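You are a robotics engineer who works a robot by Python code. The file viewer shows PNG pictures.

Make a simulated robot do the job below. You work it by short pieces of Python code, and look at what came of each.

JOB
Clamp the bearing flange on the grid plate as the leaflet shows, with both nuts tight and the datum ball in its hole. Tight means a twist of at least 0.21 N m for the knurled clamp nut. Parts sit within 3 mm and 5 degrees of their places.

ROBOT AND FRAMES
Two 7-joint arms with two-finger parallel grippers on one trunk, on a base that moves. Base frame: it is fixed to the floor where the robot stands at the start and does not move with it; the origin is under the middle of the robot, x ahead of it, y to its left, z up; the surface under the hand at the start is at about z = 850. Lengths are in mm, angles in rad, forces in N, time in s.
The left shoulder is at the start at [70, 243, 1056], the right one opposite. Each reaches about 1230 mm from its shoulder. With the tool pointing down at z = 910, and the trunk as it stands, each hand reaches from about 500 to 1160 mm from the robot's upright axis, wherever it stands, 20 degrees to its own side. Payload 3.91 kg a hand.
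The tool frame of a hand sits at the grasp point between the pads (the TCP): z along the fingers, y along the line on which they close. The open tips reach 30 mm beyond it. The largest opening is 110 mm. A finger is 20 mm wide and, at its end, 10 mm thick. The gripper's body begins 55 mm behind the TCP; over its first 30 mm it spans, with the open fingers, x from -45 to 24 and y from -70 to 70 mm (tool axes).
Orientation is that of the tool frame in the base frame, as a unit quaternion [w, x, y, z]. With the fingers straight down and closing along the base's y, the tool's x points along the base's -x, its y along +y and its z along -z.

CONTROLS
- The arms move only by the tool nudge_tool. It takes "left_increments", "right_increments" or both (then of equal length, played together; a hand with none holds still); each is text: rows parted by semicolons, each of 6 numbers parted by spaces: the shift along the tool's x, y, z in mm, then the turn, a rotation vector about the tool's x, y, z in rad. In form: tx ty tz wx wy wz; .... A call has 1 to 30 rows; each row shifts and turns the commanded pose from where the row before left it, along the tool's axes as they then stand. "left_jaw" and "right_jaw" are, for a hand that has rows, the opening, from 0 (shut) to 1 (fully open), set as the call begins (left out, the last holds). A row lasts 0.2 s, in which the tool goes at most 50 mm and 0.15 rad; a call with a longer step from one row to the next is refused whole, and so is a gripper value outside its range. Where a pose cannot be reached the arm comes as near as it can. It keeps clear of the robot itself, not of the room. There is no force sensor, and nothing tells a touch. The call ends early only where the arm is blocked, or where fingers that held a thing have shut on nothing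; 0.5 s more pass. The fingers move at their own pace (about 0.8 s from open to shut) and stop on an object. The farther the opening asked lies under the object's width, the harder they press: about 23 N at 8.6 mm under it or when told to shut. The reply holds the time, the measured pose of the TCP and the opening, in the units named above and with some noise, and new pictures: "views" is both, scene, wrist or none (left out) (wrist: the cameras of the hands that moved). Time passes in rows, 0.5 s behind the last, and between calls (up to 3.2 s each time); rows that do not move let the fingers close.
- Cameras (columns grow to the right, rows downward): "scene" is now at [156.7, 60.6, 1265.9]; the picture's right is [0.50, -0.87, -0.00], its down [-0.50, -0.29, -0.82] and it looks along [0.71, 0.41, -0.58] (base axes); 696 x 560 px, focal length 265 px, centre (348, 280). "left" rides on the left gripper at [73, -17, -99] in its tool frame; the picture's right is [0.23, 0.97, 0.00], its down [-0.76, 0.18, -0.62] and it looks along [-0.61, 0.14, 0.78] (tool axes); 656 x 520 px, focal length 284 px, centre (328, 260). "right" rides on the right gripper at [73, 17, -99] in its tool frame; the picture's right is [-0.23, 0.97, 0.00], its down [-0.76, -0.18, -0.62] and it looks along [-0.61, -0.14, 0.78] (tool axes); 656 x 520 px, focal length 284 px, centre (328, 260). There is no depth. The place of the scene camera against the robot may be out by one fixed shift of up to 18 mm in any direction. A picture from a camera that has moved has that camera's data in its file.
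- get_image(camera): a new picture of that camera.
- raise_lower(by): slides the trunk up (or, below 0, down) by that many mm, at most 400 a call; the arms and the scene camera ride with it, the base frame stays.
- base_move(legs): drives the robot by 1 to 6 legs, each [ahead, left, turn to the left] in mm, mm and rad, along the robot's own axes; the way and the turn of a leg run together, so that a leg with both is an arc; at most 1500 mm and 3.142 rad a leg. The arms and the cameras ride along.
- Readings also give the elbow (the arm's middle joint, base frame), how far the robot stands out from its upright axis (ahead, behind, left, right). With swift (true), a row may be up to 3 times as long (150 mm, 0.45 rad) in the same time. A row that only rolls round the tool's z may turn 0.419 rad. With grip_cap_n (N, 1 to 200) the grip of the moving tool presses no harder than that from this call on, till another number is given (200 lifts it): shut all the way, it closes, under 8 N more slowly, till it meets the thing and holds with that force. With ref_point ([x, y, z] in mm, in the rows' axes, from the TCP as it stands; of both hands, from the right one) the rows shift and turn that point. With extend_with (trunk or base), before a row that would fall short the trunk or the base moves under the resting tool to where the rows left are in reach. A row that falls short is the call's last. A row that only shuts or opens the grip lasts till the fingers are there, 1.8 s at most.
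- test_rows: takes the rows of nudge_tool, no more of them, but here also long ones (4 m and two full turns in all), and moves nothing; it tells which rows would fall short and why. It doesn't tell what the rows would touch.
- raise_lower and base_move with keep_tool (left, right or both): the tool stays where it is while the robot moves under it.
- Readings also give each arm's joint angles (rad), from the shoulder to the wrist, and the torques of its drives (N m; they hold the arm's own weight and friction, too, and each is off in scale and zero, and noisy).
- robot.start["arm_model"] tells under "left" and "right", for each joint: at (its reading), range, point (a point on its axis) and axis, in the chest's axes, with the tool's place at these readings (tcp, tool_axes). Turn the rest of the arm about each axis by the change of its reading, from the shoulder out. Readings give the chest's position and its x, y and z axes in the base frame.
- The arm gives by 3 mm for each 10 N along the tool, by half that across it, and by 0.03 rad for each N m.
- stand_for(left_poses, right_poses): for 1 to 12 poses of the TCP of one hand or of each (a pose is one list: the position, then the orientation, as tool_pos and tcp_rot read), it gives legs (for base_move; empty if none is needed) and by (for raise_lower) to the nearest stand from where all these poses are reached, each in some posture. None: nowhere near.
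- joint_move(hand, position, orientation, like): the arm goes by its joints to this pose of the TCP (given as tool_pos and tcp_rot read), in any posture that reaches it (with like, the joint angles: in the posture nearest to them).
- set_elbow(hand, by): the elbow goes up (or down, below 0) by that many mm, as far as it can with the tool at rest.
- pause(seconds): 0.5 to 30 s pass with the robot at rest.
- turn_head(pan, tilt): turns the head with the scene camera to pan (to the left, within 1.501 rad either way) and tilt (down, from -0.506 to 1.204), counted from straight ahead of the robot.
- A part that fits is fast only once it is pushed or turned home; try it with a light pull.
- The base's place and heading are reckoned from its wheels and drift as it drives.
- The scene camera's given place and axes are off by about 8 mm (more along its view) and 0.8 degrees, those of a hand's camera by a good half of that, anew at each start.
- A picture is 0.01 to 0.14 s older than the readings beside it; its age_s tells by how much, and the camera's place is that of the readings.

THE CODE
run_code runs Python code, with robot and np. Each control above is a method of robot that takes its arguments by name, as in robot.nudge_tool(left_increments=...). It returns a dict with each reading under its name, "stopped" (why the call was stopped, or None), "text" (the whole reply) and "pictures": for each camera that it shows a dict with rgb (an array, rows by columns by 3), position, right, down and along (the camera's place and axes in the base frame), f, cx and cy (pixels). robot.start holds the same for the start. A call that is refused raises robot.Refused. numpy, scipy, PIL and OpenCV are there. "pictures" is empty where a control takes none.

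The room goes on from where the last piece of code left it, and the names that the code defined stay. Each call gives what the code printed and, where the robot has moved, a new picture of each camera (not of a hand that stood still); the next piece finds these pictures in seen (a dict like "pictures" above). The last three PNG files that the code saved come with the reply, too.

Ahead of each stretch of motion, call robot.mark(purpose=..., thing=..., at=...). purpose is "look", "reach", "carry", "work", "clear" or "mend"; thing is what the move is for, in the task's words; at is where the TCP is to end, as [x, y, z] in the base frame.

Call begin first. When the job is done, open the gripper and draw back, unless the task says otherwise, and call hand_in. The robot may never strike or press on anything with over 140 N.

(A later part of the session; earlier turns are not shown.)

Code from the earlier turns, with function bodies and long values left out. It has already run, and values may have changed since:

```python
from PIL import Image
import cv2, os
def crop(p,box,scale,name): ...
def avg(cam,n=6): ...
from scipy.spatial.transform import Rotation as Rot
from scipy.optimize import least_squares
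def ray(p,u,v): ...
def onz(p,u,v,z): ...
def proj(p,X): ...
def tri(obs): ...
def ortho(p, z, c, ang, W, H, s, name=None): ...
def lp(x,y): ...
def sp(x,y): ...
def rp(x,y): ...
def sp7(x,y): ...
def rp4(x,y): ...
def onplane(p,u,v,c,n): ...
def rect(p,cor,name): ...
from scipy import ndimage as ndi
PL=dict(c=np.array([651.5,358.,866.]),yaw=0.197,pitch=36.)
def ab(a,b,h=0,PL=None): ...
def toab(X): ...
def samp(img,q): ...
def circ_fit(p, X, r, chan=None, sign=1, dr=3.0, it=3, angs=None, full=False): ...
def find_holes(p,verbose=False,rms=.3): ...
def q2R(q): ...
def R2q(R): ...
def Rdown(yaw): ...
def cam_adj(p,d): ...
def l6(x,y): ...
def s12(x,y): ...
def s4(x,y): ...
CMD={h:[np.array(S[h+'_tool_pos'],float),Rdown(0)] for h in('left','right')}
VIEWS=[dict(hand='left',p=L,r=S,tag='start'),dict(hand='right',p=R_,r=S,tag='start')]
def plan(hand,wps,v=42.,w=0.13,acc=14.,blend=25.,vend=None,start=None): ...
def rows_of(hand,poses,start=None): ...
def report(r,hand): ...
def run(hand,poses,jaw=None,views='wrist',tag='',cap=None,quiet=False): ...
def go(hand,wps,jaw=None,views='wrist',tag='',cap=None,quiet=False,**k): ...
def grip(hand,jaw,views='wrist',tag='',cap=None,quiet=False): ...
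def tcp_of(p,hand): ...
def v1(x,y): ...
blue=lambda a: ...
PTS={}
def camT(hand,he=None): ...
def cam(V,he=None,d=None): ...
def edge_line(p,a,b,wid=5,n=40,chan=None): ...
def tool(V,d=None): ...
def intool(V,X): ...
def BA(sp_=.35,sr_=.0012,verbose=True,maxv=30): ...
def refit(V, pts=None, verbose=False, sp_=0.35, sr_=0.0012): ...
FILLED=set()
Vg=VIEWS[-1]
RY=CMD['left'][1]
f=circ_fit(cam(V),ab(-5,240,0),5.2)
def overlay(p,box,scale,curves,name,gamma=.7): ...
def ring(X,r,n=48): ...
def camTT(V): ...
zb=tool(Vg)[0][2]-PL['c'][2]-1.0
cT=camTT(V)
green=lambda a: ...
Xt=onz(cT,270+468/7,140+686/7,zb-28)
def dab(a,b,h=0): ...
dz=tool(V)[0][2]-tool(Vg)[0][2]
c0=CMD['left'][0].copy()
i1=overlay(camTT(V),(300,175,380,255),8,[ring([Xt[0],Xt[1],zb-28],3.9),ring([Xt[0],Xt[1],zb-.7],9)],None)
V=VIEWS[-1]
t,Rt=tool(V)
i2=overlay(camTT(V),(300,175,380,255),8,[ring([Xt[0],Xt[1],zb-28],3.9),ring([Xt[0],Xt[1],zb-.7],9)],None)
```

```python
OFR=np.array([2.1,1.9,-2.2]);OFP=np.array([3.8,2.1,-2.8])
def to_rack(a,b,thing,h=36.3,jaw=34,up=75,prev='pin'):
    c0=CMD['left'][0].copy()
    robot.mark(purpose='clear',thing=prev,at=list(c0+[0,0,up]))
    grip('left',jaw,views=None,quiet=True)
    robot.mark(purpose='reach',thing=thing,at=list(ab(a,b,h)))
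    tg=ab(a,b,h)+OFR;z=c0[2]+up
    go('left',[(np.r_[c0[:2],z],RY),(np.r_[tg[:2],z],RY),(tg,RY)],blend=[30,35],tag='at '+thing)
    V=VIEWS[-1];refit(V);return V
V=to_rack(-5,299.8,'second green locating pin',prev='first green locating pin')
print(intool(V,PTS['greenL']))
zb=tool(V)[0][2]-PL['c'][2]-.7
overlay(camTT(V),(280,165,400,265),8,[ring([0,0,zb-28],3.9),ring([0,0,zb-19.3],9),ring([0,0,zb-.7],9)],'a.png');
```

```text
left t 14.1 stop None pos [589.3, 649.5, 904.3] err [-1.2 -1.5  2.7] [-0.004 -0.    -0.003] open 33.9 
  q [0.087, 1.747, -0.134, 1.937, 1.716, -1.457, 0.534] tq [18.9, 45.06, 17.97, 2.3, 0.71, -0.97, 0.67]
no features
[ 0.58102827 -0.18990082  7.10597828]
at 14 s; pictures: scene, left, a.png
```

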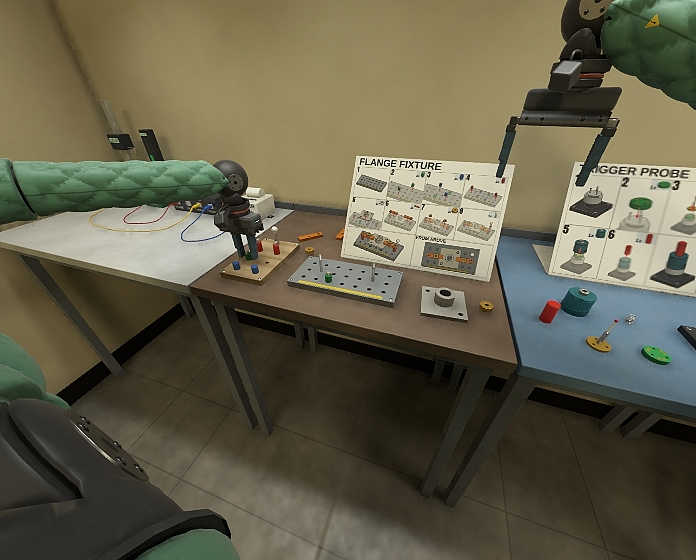

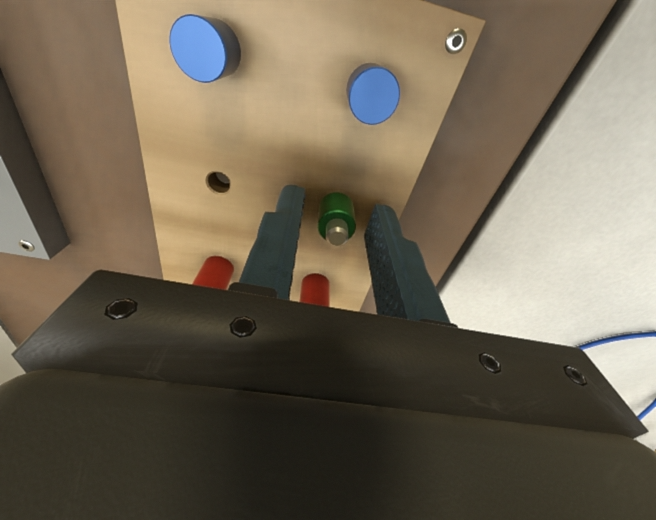

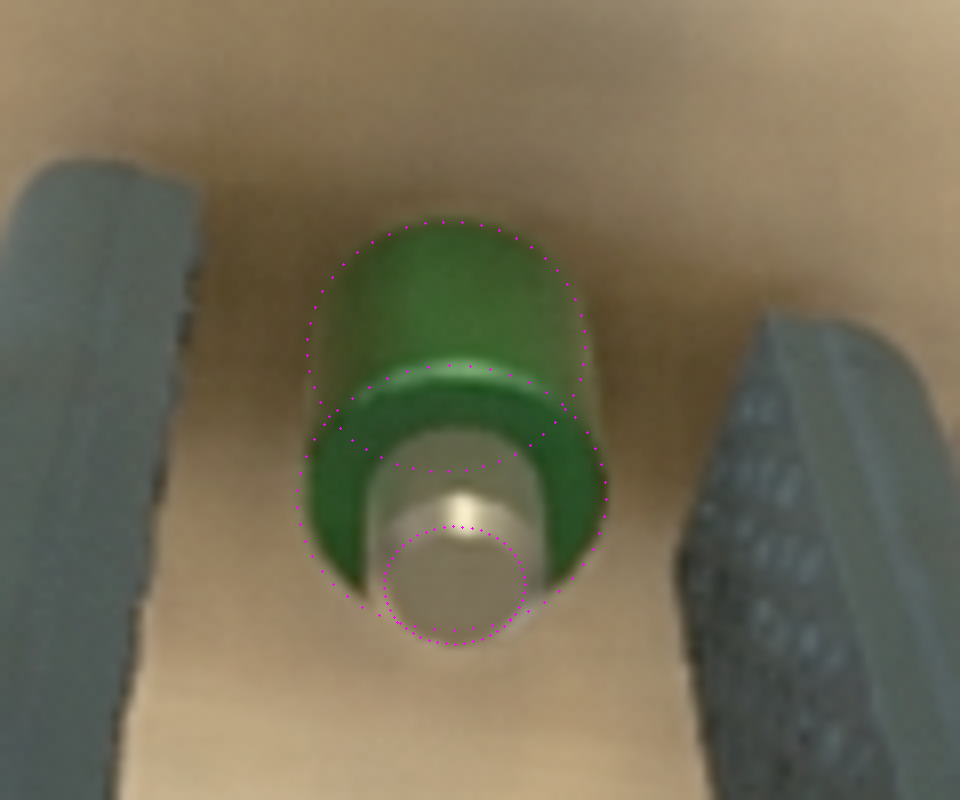

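```python
def carry_pin(i,j,thing,up=78,hov=19):
    global Vg,zb
    grip('left',0,tag='grip '+thing);Vg=VIEWS[-1];refit(Vg);zb=tool(Vg)[0][2]-PL['c'][2]-.7
    assert 14<Vg['r']['left_opening']<21
    c0=CMD['left'][0].copy();tg=ab(36*i,36*j,zb+.7)
    robot.mark(purpose='carry',thing=thing,at=list(tg));tg=tg+OFP
    go('left',[(c0+[0,0,up],RY),(tg+[0,0,up],RY),(tg+[0,0,hov],RY)],blend=[40,30],tag='hover '+thing)
    V=VIEWS[-1];refit(V);t,Rt=tool(V);print('zb',zb,'axis at peg',toab(t+Rt@[0,0,zb+8]).round(2))
    return V
def show_pin(V,H,xy=(0,0),name='a.png',tip=True):
    cv=[ring([*xy,zb-H+.7],9),ring([*xy,zb-.7],9)]+([ring([*xy,zb-H-8],3.9)] if tip else [])
    return overlay(camTT(V),(295,170,385,270),8,cv,name)
V=carry_pin(1,-1,'second green locating pin');show_pin(V,20);
```

```text
left t 14.6 stop None pos [589.0, 649.0, 904.2] err [-1.5 -2.   2.6] [-0.004  0.002 -0.003] open 16.5 
  q [0.087, 1.747, -0.136, 1.937, 1.717, -1.459, 0.534] tq [19.86, 44.02, 19.72, 3.01, 0.71, -1.21, 0.58]
no features
left t 18.0 stop None pos [697.5, 328.9, 922.6] err [-1.5 -1.3  2.9] [-0.004  0.002 -0.005] open 16.5 
  q [-0.702, 2.321, 0.559, 1.998, 1.991, -1.103, 0.981] tq [35.59, 19.55, 16.05, -0.92, 0.85, -1.1, 0.58]
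refit 13 [-0.74 -0.61  0.08] [0.0005 0.0008 0.0015] rms 0.17 cmd-true [ 2.47  1.42 -2.86]
zb 35.379625301613416 axis at peg [ 37.31 -35.73  11.76]
at 18 s; pictures: scene, left, a.png
```

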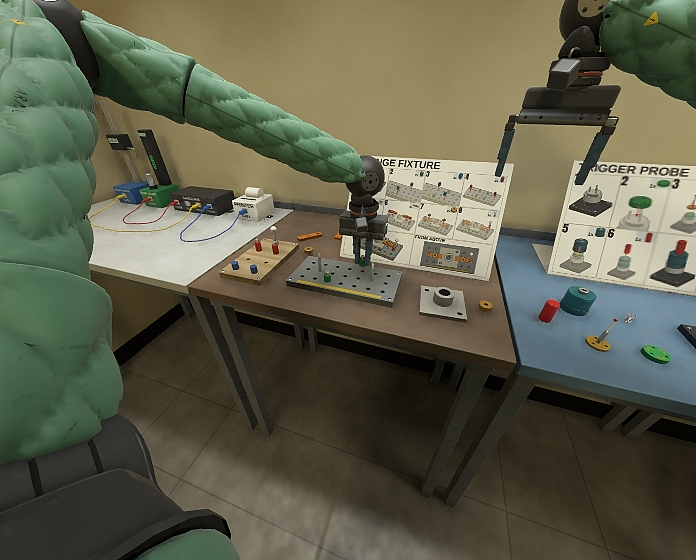

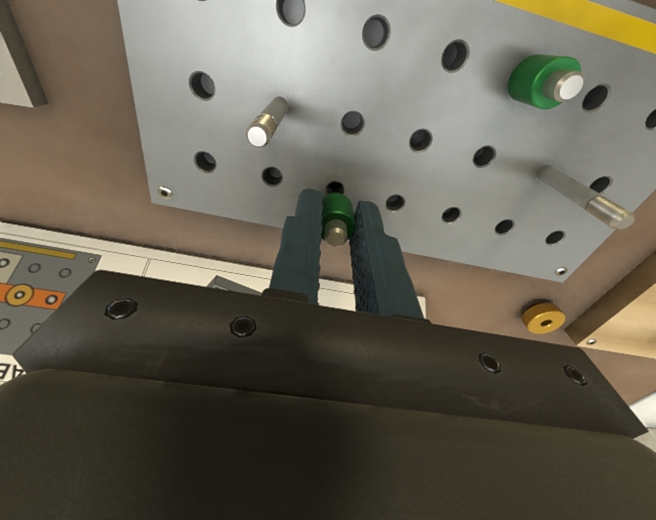

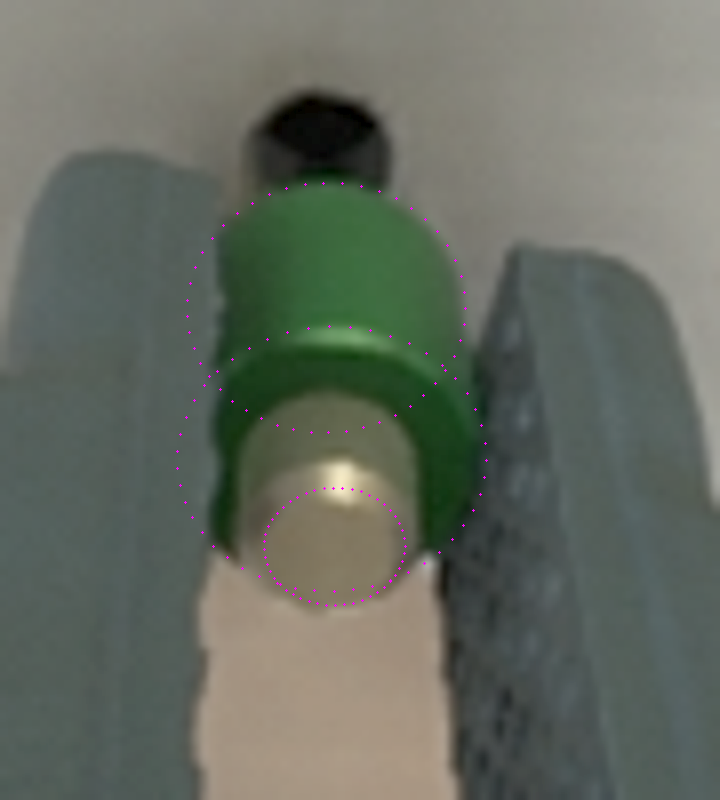

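```python
def insert_pin(i,j,thing,xy=(0,0),H=20,tip=True):
    V=VIEWS[-1];t,Rt=tool(V);e=np.array([36*i+.1,36*j+.1])-toab(t+Rt@[*xy,zb+8])[:2]
    dz=toab(t+Rt@[*xy,zb])[2]-.5;c0=CMD['left'][0].copy();Rc=CMD['left'][1]
    assert np.linalg.norm(e)<4
    go('left',[(c0+dab(*e,-5),None),(c0+dab(*e,-dz-2),None)],v=6,acc=4,blend=3,tag='in '+thing)
    FILLED.add((i,j));V=VIEWS[-1];refit(V);t,Rt=tool(V);b=toab(t+Rt@[*xy,zb]);print('base',b.round(2));i1=show_pin(V,H,xy,None,tip)
    if b[2]>1.8: Image.fromarray(i1).save('a.png');print('NOT SEATED');return False
    robot.mark(purpose='work',thing=thing+': press home and try',at=list(t))
    c0=CMD['left'][0].copy()
    run('left',[(c0+[0,0,z],Rc) for z in(-2.5,-3.5,-3.5,1,4)],tag='pull '+thing)
    V=VIEWS[-1];refit(V);t,Rt=tool(V);b2=toab(t+Rt@[*xy,zb]);print('base after pull',b2.round(2))
    Image.fromarray(np.hstack([i1,show_pin(V,H,xy,None,tip)])).save('a.png')
    return b2[2]-b[2]<.4
print(insert_pin(1,-1,'second green locating pin'))
```

```text
left t 19.3 stop None pos [695.4, 327.7, 903.5] err [-2.5 -2.1  5. ] [-0.006 -0.003 -0.003] open 16.5 
  q [-0.723, 2.325, 0.548, 2.007, 1.969, -1.072, 0.995] tq [30.1, 20.0, 12.09, 1.02, 1.16, -1.29, 0.52]
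refit 14 [-0.84 -0.05  0.75] [0.0015 0.0015 0.002 ] rms 0.23 cmd-true [ 3.15  1.39 -5.67]
base [ 35.56 -35.74   1.31]
left t 20.8 stop None pos [694.5, 327.8, 905.4] err [-3.4 -2.   2.9] [-0.006 -0.001 -0.003] open 16.5 
  q [-0.719, 2.325, 0.548, 2.009, 1.97, -1.075, 0.995] tq [36.08, 18.79, 14.69, -0.83, 0.91, -1.07, 0.55]
refit 14 [0.06 0.63 0.07] [0.0019 0.001  0.0008] rms 0.22 cmd-true [ 3.33  1.53 -2.33]
base after pull [ 35.28 -35.82   1.97]
False
at 21 s; pictures: scene, left, a.png
```

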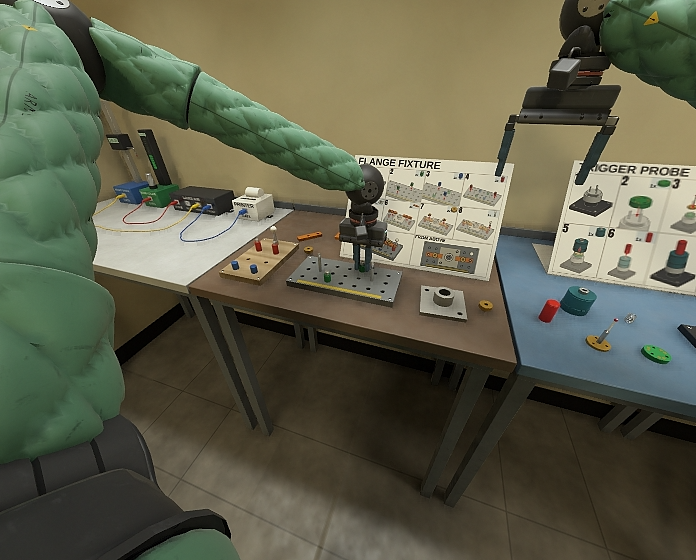

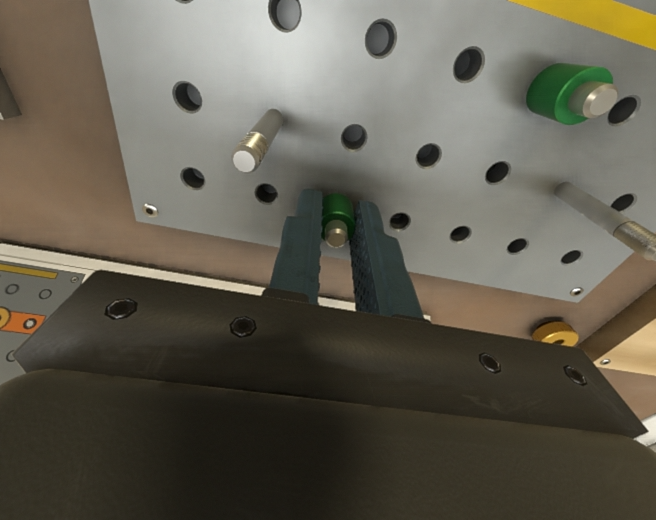

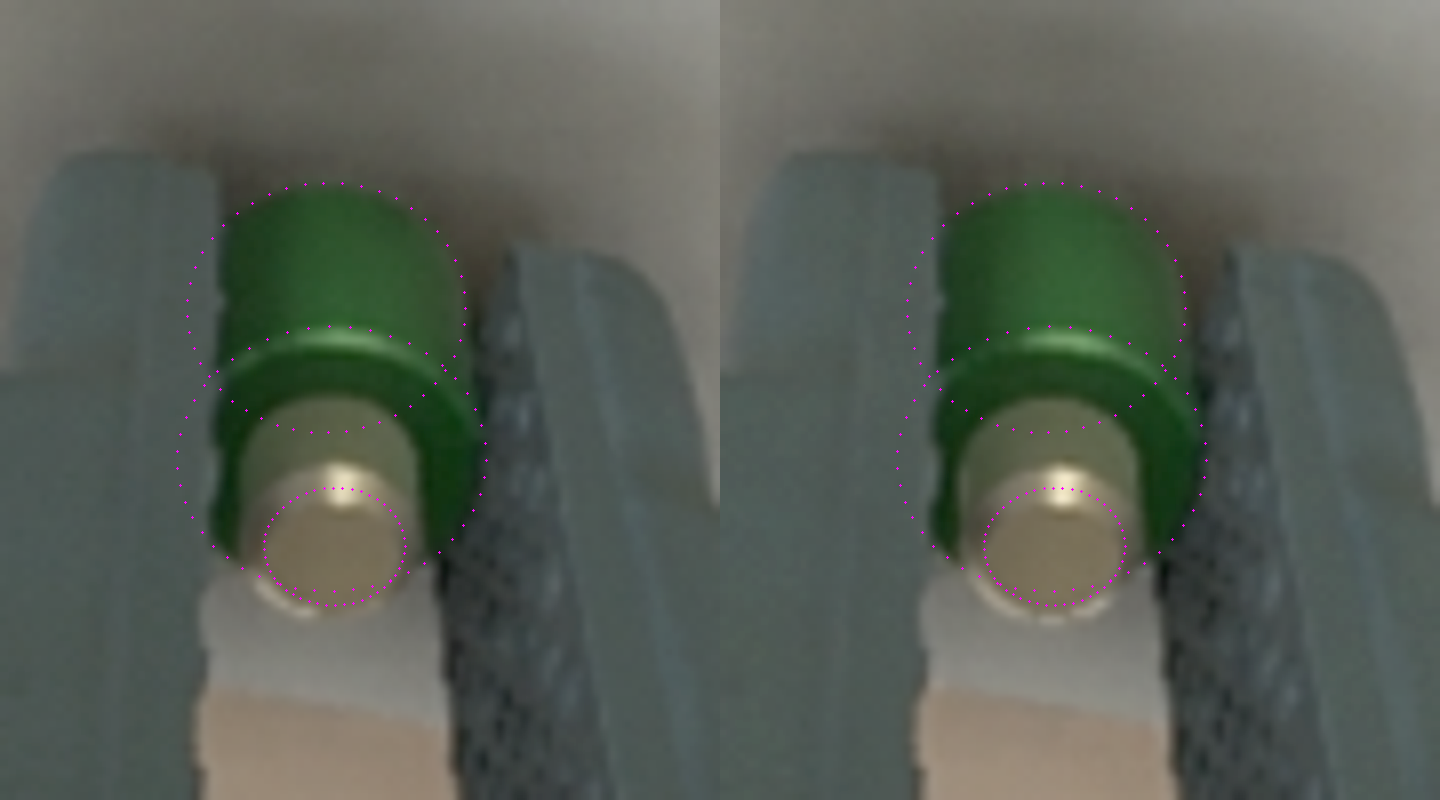

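```python
for W in VIEWS[4:]:
    if W.get('holes') and len(W['holes'])>6:
        X=[ab(h[0]*PL['pitch'],h[1]*PL['pitch']) for h in W['holes']];U=list(W['holes'].values())
        s=least_squares(lambda d:(proj(cam(W,d=d),X)-U).ravel(),np.zeros(6),x_scale=[1,1,1,.003,.003,.003]);t,Rt=tool(W,s.x)
        print(W['tag'][:12],toab(t+Rt@[0,0,36]).round(2),Rot.from_matrix(Rt@RY.T).as_rotvec().round(4),np.std(s.fun).round(2),W['r']['left_joint torques'],W['r']['chest position'])
W=VIEWS[-1]
print([w['tag'] for w in VIEWS])
i1=overlay(cam(W),(510,45,640,145),7,[ring(ab(-36,36,28.7),3.9),ring(ab(-36,36,20),9),ring(ab(-36,36,1.4),9)],'a.png')
ims=[overlay(cam(w),(310,175,370,255),8,[],None) for w in (VIEWS[4],VIEWS[6],VIEWS[10],VIEWS[12])]
Image.fromarray(np.hstack(ims)).save('b.png')
for k in(3,4,9,10):
    for n in('blueR','blueL'):
        f=circ_fit(cam(VIEWS[k]),PTS[n],8.6,chan=lambda a:a[...,2],sign=-1,it=5,dr=2.5);print(k,n,(f['X']-PTS[n]).round(2),round(f['r'],3),round(f['rms'],2),f['uv'].round(2))
```

```text
hover g1 [-37.46  35.84  23.2 ] [-0.0042  0.004  -0.0031] 0.09 [27.98, 27.41, 15.31, -1.57, 0.42, -1.05, 0.56] [10.7, 2.9, 1055.4]
in g1 [-35.7   36.34   0.78] [-0.0047  0.0017 -0.0026] 0.11 [25.17, 25.21, 12.63, -0.04, 0.54, -1.11, 0.53] [8.1, 2.9, 1055.5]
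press g1 [-35.69  36.35   0.75] [-0.0052  0.0012 -0.003 ] 0.13 [20.01, 24.93, 9.15, 0.55, 0.54, -0.57, 0.63] [7.6, 2.5, 1055.5]
pull g1 [-35.66  36.38   0.77] [-0.0062  0.0056 -0.0027] 0.12 [30.99, 27.11, 15.82, -1.03, 0.27, -0.99, 0.44] [8.7, 3.2, 1055.9]
hover second [ 37.38 -35.75  19.05] [-0.0029  0.0042 -0.0011] 0.16 [35.59, 19.55, 16.05, -0.92, 0.85, -1.1, 0.58] [11.5, 2.7, 1054.3]
in second gr [ 35.59 -35.77   0.59] [-0.0037  0.0026 -0.001 ] 0.21 [30.1, 20.0, 12.09, 1.02, 1.16, -1.29, 0.52] [10.8, 2.3, 1055.3]
pull second  [ 35.32 -35.84   1.21] [-0.0036  0.0049 -0.0014] 0.2 [36.08, 18.79, 14.69, -0.83, 0.91, -1.07, 0.55] [11.1, 1.7, 1054.7]
['start', 'start', 'above g1', 'at g1', 'grip g1', 'hover g1', 'in g1', 'press g1', 'pull g1', 'at second green locating pin', 'grip second green locating pin', 'hover second green locating pin', 'in second green locating pin', 'pull second green locating pin']
3 blueR [-0.   -0.01  0.  ] 8.428 0.05 [373.42  96.49]
3 blueL [-0.01 -0.03  0.  ] 8.573 0.23 [523.82 136.35]
4 blueR [-0.03  0.15  0.  ] 8.428 0.04 [374.89  96.81]
4 blueL [-0.05  0.2   0.  ] 8.559 0.25 [525.31 136.6 ]
9 blueR [0.01 0.78 0.  ] 8.358 0.04 [198.38  50.45]
9 blueL [0.13 0.02 0.  ] 8.412 0.07 [374.33  97.1 ]
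10 blueR [-0.07  0.89  0.  ] 8.356 0.04 [200.12  52.28]
10 blueL [0.09 0.07 0.  ] 8.402 0.05 [375.19  98.72]
at 21 s; pictures: a.png, b.png
```

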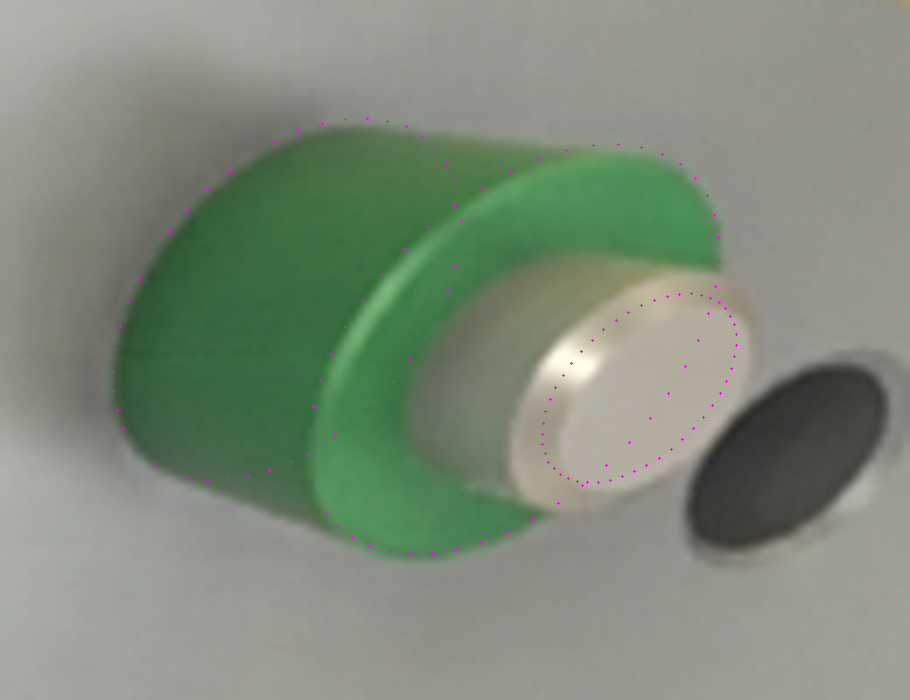

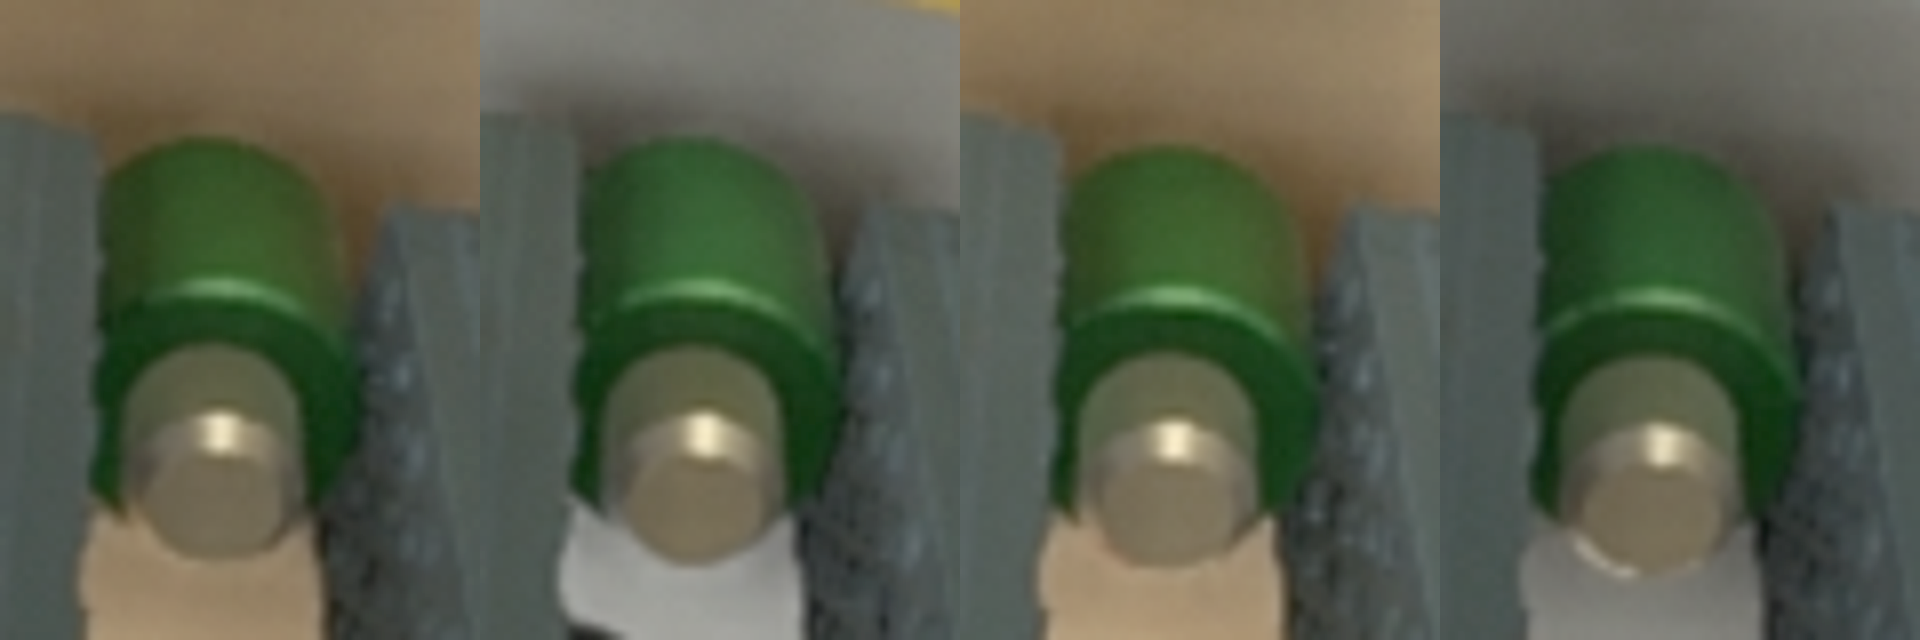

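```python
def pnp(W,z=36):
    W['holes']={h:uv for h,uv in find_holes(cam(W)).items() if h not in FILLED}
    X=[ab(h[0]*PL['pitch'],h[1]*PL['pitch']) for h in W['holes']];U=list(W['holes'].values())
    s=least_squares(lambda d:np.r_[(proj(cam(W,d=d),X)-U).ravel()/.2,d[:3]/1.5,d[3:]/.005],np.zeros(6),x_scale=[1,1,1,.003,.003,.003]);W['d']=s.x;t,Rt=tool(W)
    b=toab(t+Rt@[0,0,z]);print('  PNP',W['tag'][:12],len(X),b.round(2),Rot.from_matrix(Rt@W['cmd'][1].T).as_rotvec().round(4),'cmd-true',(W['cmd'][0]-t).round(2),W['r']['chest position']);return b
c0=CMD['left'][0].copy()
robot.mark(purpose='work',thing='second green locating pin: lift clear and press home again',at=list(ab(36,-36,36.5)))
seq=[(0,4),(.2,10),(.5,14),(.6,14),(.6,9),(.6,4),(.6,0),(.6,-3),(.6,-5.5),(.6,-7),(.6,-7)]
run('left',[(c0+dab(a,0,z),RY) for a,z in seq],tag='repress g2');pnp(VIEWS[-1])
run('left',[(c0+dab(.6,0,z),RY) for z in(-3,0,.6)],tag='repull g2');pnp(VIEWS[-1]);show_pin(VIEWS[-1],20);
```

```text
left t 23.0 stop None pos [695.7, 327.9, 903.6] err [-2.8 -2.   8.1] [-0.006 -0.001 -0.003] open 16.5 
  q [-0.724, 2.328, 0.546, 2.005, 1.972, -1.072, 0.993] tq [27.77, 19.93, 10.04, 0.73, 0.77, -0.58, 0.54]
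  PNP repress g2 14 [ 35.57 -36.13   0.5 ] [-0.0023  0.0032 -0.0012] cmd-true [ 3.52  1.95 -8.48] [9.3, 1.0, 1055.4]
left t 23.9 stop None pos [695.8, 327.9, 904.0] err [-2.7 -2.   0.9] [-0.002  0.004 -0.005] open 16.5 
  q [-0.721, 2.33, 0.546, 2.005, 1.974, -1.075, 0.993] tq [38.23, 20.49, 17.27, -1.64, 0.73, -0.42, 0.58]
  PNP repull g2 13 [ 35.79 -36.15   1.03] [-0.0005  0.0075 -0.0006] cmd-true [ 3.14  1.99 -1.41] [10.6, 3.3, 1055.8]
at 24 s; pictures: scene, a.png
```

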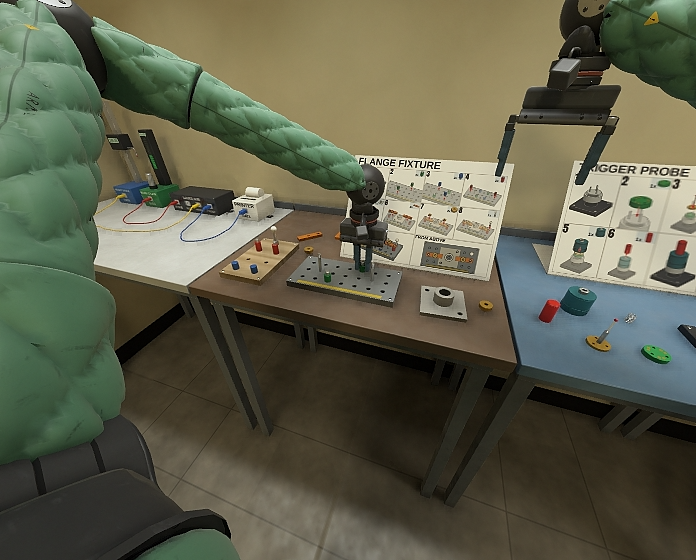

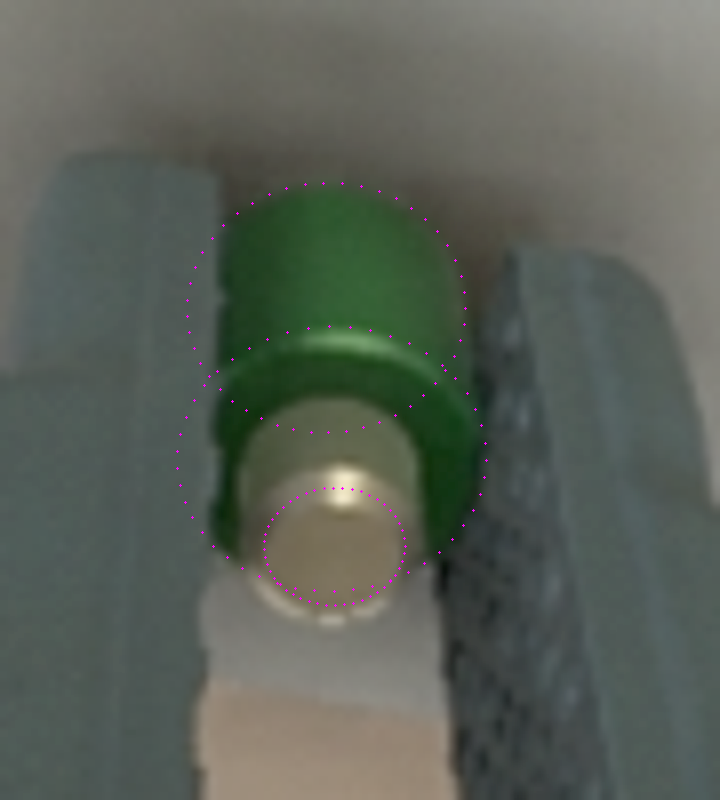

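```python
run('left',[(c0+dab(.6,0,z),RY) for z in(1.6,2.6)],tag='repull2 g2');pnp(VIEWS[-1]);show_pin(VIEWS[-1],20);
```

```text
left t 25.0 stop None pos [696.2, 330.1, 906.4] err [-2.3  0.2  1.3] [-0.002  0.004 -0.005] open 16.5 
  q [-0.717, 2.33, 0.546, 2.005, 1.976, -1.079, 0.991] tq [38.06, 21.16, 16.06, -3.23, -0.04, -0.25, 0.7]
  PNP repull2 g2 13 [ 35.9  -36.05   3.7 ] [ 0.0012  0.0058 -0.0012] cmd-true [ 3.12  1.92 -2.08] [10.4, 3.0, 1055.9]
at 25 s; pictures: scene, a.png
```

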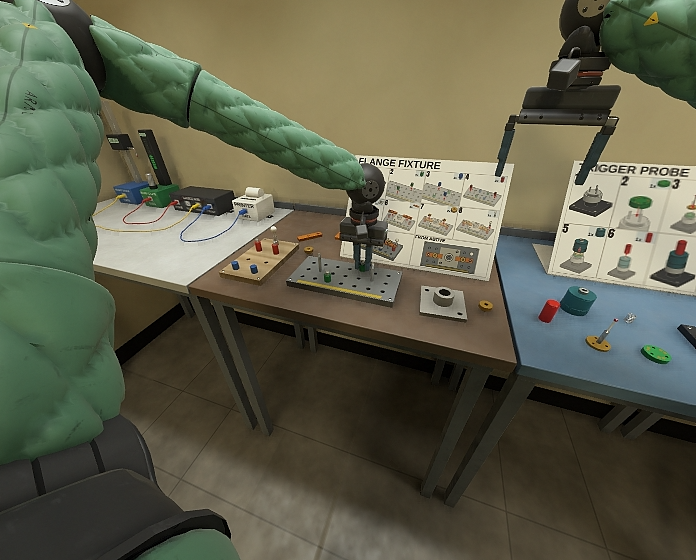

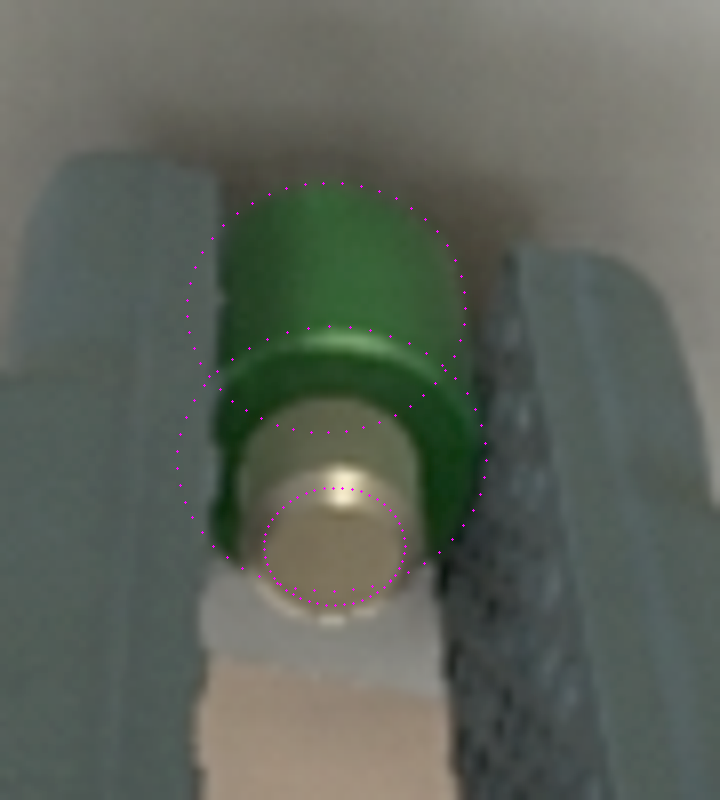

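```python
seq=[(.6,7),(.6,11),(.6,11),(.6,6),(.6,1),(.6,-3),(.6,-5.5),(.6,-7)]
run('left',[(c0+dab(a,0,z),RY) for a,z in seq],tag='repress2 g2');b=pnp(VIEWS[-1]);assert b[2]<1.1
def to_rack(a,b,thing,h=36.3,jaw=34,up=75,prev='pin',ofr=None,ease=4.5):
    c0=CMD['left'][0].copy()
    robot.mark(purpose='clear',thing=prev,at=list(c0+[0,0,up]))
    run('left',[(c0+[0,0,ease*.7],RY),(c0+[0,0,ease],RY)],jaw=jaw,views=None,quiet=True);c0=CMD['left'][0].copy()
    robot.mark(purpose='reach',thing=thing,at=list(ab(a,b,h)))
    tg=ab(a,b,h)+(OFR if ofr is None else ofr);z=c0[2]+up
    go('left',[(np.r_[c0[:2],z],RY),(np.r_[tg[:2],z],RY),(tg,RY)],blend=[30,35],tag='at '+thing)
    V=VIEWS[-1];refit(V);return V
V=to_rack(-60,240,'first blue rest',prev='second green locating pin')
zb=tool(V)[0][2]-PL['c'][2]-.7
f=circ_fit(camTT(V),[0,0,zb-20],8.4,chan=lambda a:a[...,2],sign=-1,it=5,dr=2.5);print(f['X'],f['r'],f['rms'])
show_pin(V,20,tip=False);
```

```text
left t 26.8 stop None pos [695.9, 327.5, 902.8] err [-2.6 -2.4  7.3] [-0.     0.002 -0.005] open 16.5 
  q [-0.726, 2.334, 0.545, 2.002, 1.972, -1.072, 0.993] tq [29.24, 19.83, 12.06, -1.12, 0.26, 0.0, 0.65]
  PNP repress2 g2 13 [ 36.   -35.99  -0.01] [ 0.0021  0.0057 -0.0002] cmd-true [ 3.04  1.87 -7.97] [7.9, 2.0, 1056.0]
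left t 30.8 stop None pos [547.2, 579.9, 904.6] err [-1.3 -1.5  3. ] [-0.     0.004 -0.003] open 33.6 
  q [-0.101, 1.419, 0.298, 2.114, 1.534, -1.815, 0.703] tq [18.13, 41.62, 18.52, 5.08, 0.77, -1.15, 0.4]
refit 2 [-0.25 -0.02 -0.2 ] [ 0.0003  0.0003 -0.0003] rms 0.03 cmd-true [ 1.17  2.06 -2.72]
[ 1.98681101  0.3002645  16.12002086] 8.234030996846606 0.38942011782793684
at 31 s; pictures: scene, left, a.png
```

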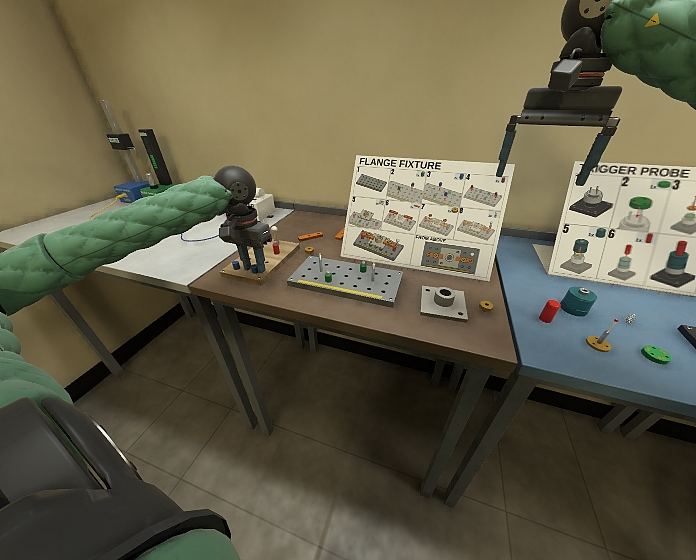

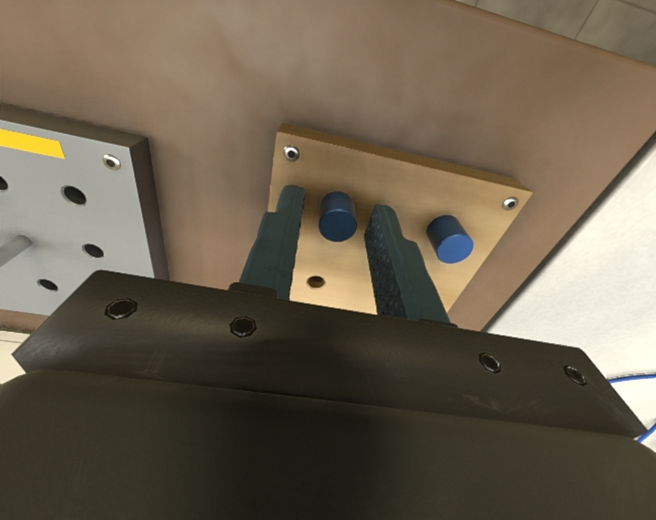

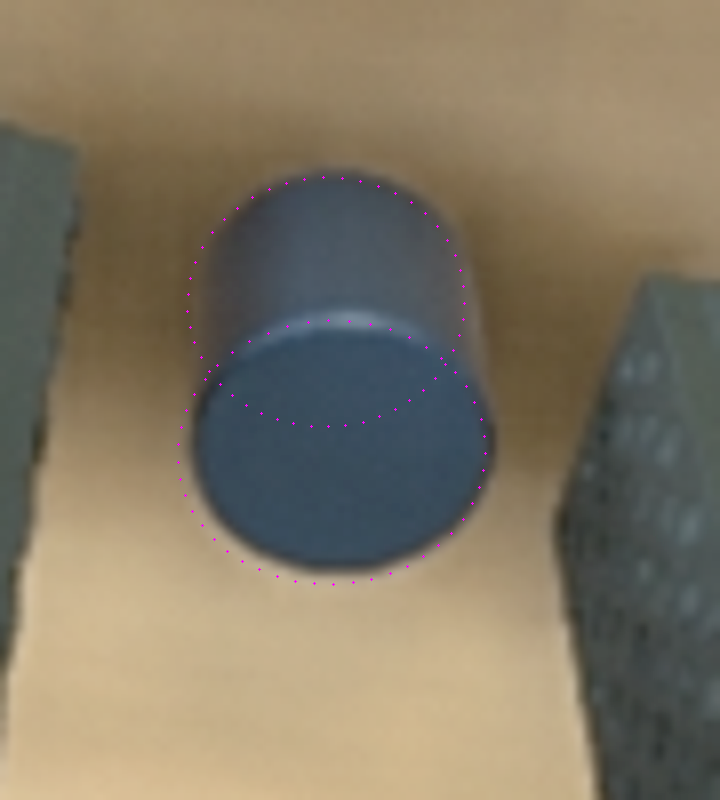

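```python
Image.fromarray(np.hstack([show_pin(w,20,name=None) for w in VIEWS if w['tag'] in('repress g2','repress2 g2')])).save('b.png')
def pin_x(V,H,chan,far=True):
    cT=camTT(V);img=chan(cT['rgb'].astype(float));out=[]
    for z,a0 in [(zb-.7,0)]+([(zb-H+.3,np.pi)] if far else []):
        th=a0+np.linspace(-.6,.6,15)+(.25 if a0==0 else -.1);D=np.stack([np.cos(th),np.sin(th),0*th],1);rr=np.linspace(6.,12,61)
        v=samp(img,proj(cT,np.array([0,0,z])+D[:,None,:]*rr[None,:,None]));g=-ndi.gaussian_filter1d(v,3,axis=1,order=1,mode='nearest')
        w=np.clip(g-.5*g.max(1,keepdims=True),0,None)+1e-9;re=(w*rr).sum(1)/w.sum(1)
        out.append(np.median((re-8.9)/np.cos(th)))
    return np.array(out)
nblue=lambda a:(a[...,2]-a[...,0])
V=carry_pin(1,1,'first blue rest');px=pin_x(V,20,nblue);print(px);show_pin(V,20,(px.mean(),0),tip=False);
```

```text
left t 32.2 stop None pos [547.2, 578.9, 904.4] err [-1.3 -2.5  2.8] [-0.     0.002 -0.003] open 16.5 
  q [-0.103, 1.412, 0.305, 2.115, 1.532, -1.82, 0.703] tq [16.86, 44.75, 17.21, 7.08, 1.23, -1.34, 0.41]
refit 2 [0.06 0.16 0.02] [ 0.     -0.0001  0.0003] rms 0.05 cmd-true [ 1.71  2.06 -3.07]
left t 35.0 stop None pos [681.9, 398.7, 921.8] err [-2.9 -2.1  1. ] [ 0.002  0.    -0.003] open 16.5 
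  q [-0.642, 2.196, 0.501, 2.004, 1.936, -1.164, 0.904] tq [32.33, 25.04, 15.45, -0.74, 0.76, -1.03, 0.45]
refit 11 [-0.68 -0.06  0.3 ] [0.0001 0.0004 0.0018] rms 0.13 cmd-true [ 3.26  2.21 -1.51]
zb 36.46758381109184 axis at peg [36.52 35.85 10.41]
[0.50408647 0.92123444]
at 35 s; pictures: scene, left, b.png, a.png
```

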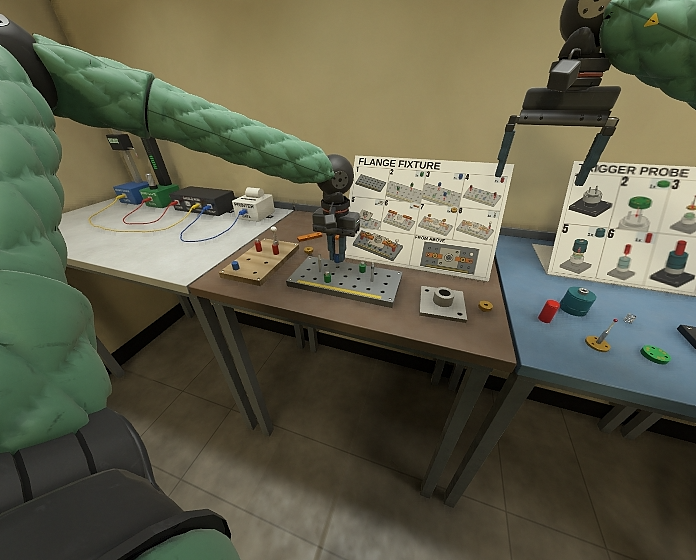

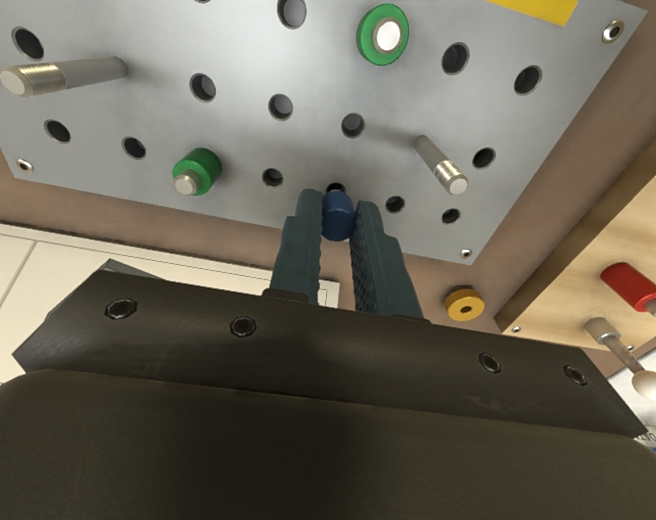

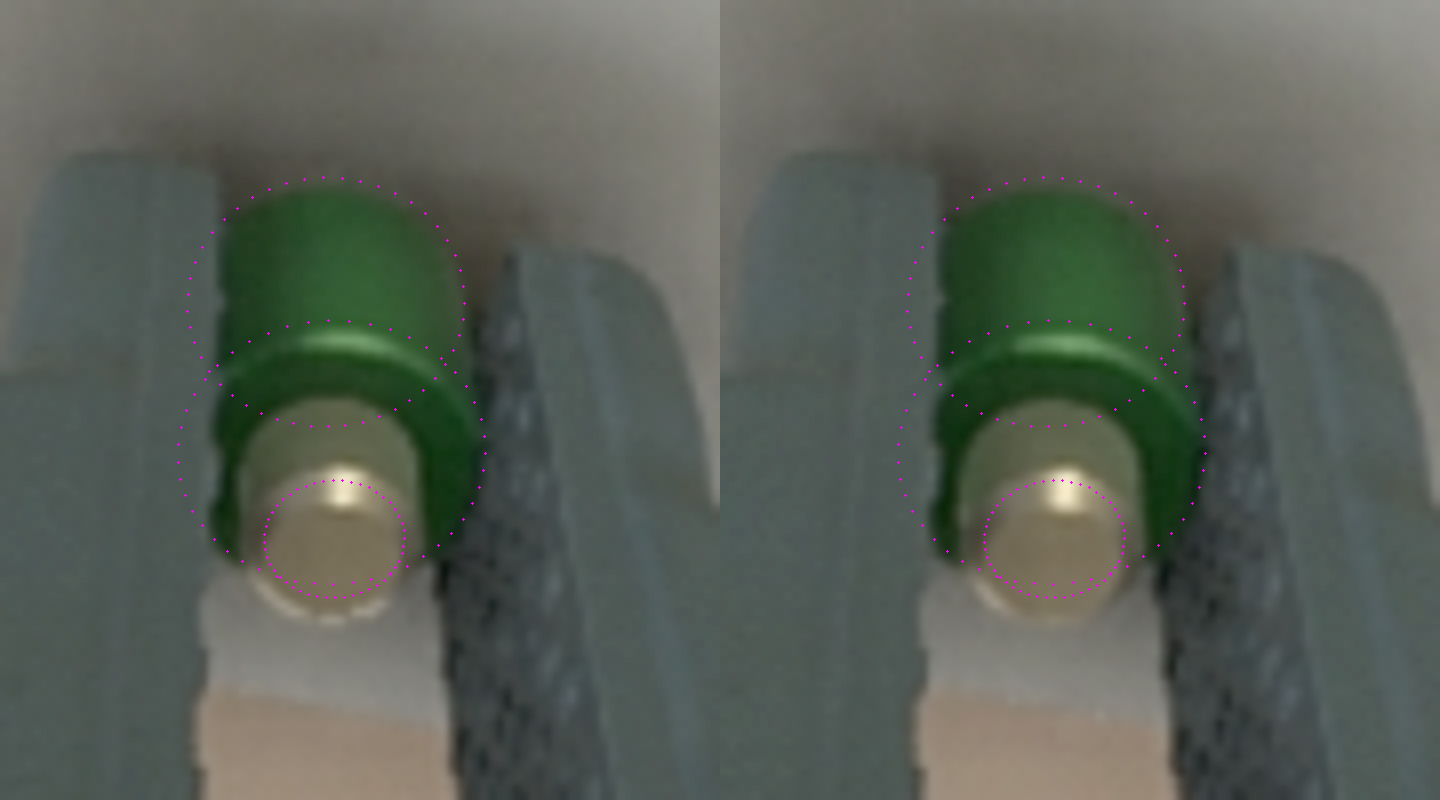

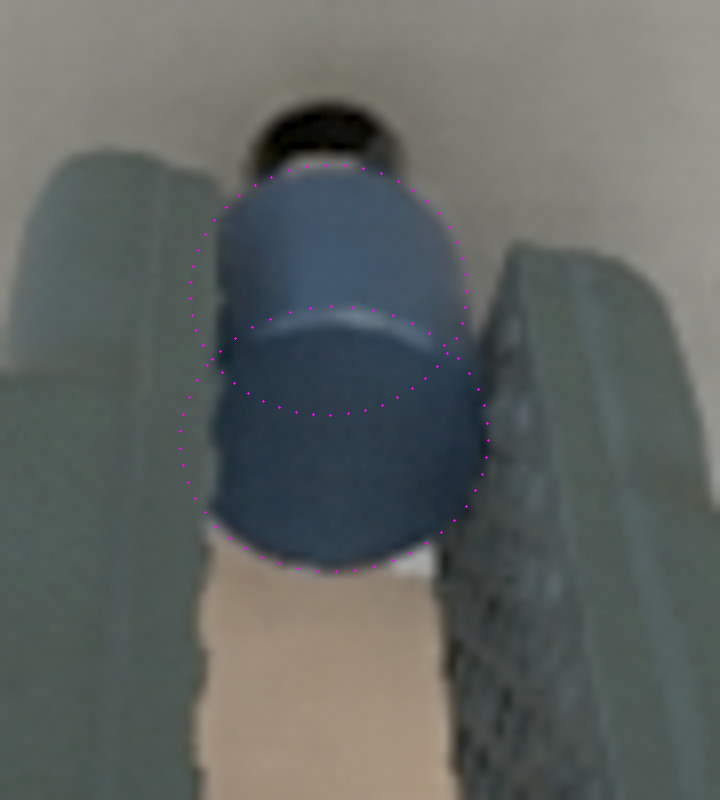

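```python
def insert_pin(i,j,thing,xy=(0,0),H=20,tip=True,over=2.):
    V=VIEWS[-1];pnp(V,zb);t,Rt=tool(V);e=np.array([36*i,36*j])-toab(t+Rt@[*xy,zb+8])[:2]
    dz=toab(t+Rt@[*xy,zb])[2]-.5;c0=CMD['left'][0].copy();Rc=CMD['left'][1];print('corr',e.round(2))
    assert np.linalg.norm(e)<4
    go('left',[(c0+dab(*e,-5),None),(c0+dab(*e,-dz-over),None)],v=6,acc=4,blend=3,tag='in '+thing)
    FILLED.add((i,j));V=VIEWS[-1];b=pnp(V,zb);show_pin(V,H,xy,'a.png',tip)
    return b
b=insert_pin(1,1,'first blue rest',(.7,0),tip=False)
assert b[2]<2
robot.mark(purpose='work',thing='first blue rest: press home and try',at=list(ab(36,36,37)))
c0=CMD['left'][0].copy()
run('left',[(c0+[0,0,z],RY) for z in(-3,-6,-7.5)],tag='press b1');b1=pnp(VIEWS[-1],zb);i1=show_pin(VIEWS[-1],20,(.7,0),None,False)
zt=tool(VIEWS[-1])[0][2]
run('left',[(np.r_[c0[:2],zt+z],RY) for z in(-7,-3,-1,-.4)],tag='pull b1');b2=pnp(VIEWS[-1],zb)
Image.fromarray(np.hstack([i1,show_pin(VIEWS[-1],20,(.7,0),None,False)])).save('b.png')
```

```text
PNP hover first  11 [36.5  35.82 18.45] [0.002  0.     0.0004] cmd-true [ 3.27  2.25 -1.55] [9.9, 3.3, 1056.6]
corr [0.19 0.16]
left t 36.3 stop None pos [682.5, 399.2, 904.1] err [-2.4 -1.7  3.2] [ 0.     0.    -0.001] open 16.5 
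  q [-0.667, 2.201, 0.494, 2.005, 1.916, -1.138, 0.911] tq [29.95, 23.72, 14.49, -1.76, 0.76, -0.86, 0.65]
  PNP in first blu 11 [36.64 36.19  0.61] [0.0024 0.0022 0.0011] cmd-true [ 3.29  2.07 -3.65] [9.4, 3.3, 1056.8]
left t 37.3 stop None pos [681.3, 399.3, 902.0] err [-3.6 -1.6  8.6] [ 0.    -0.004 -0.001] open 16.9 
  q [-0.67, 2.199, 0.492, 2.005, 1.913, -1.131, 0.911] tq [22.38, 22.0, 8.01, 2.86, 0.83, -1.04, 0.5]
  PNP press b1 10 [36.69 36.17 -1.65] [ 0.0024 -0.0005  0.0013] cmd-true [ 3.33  2.08 -8.9 ] [8.3, 0.3, 1056.1]
left t 38.4 stop None pos [681.8, 398.9, 903.8] err [-3.1 -2.   1.9] [ 0.    -0.002 -0.001] open 16.7 
  q [-0.663, 2.199, 0.492, 2.007, 1.916, -1.136, 0.913] tq [33.48, 24.17, 15.46, 0.14, 0.84, -1.19, 0.7]
  PNP pull b1 11 [36.46 36.28  0.68] [0.0013 0.0003 0.0016] cmd-true [ 3.55  1.97 -2.73] [9.2, 2.3, 1056.1]
at 38 s; pictures: scene, left, a.png, b.png
```

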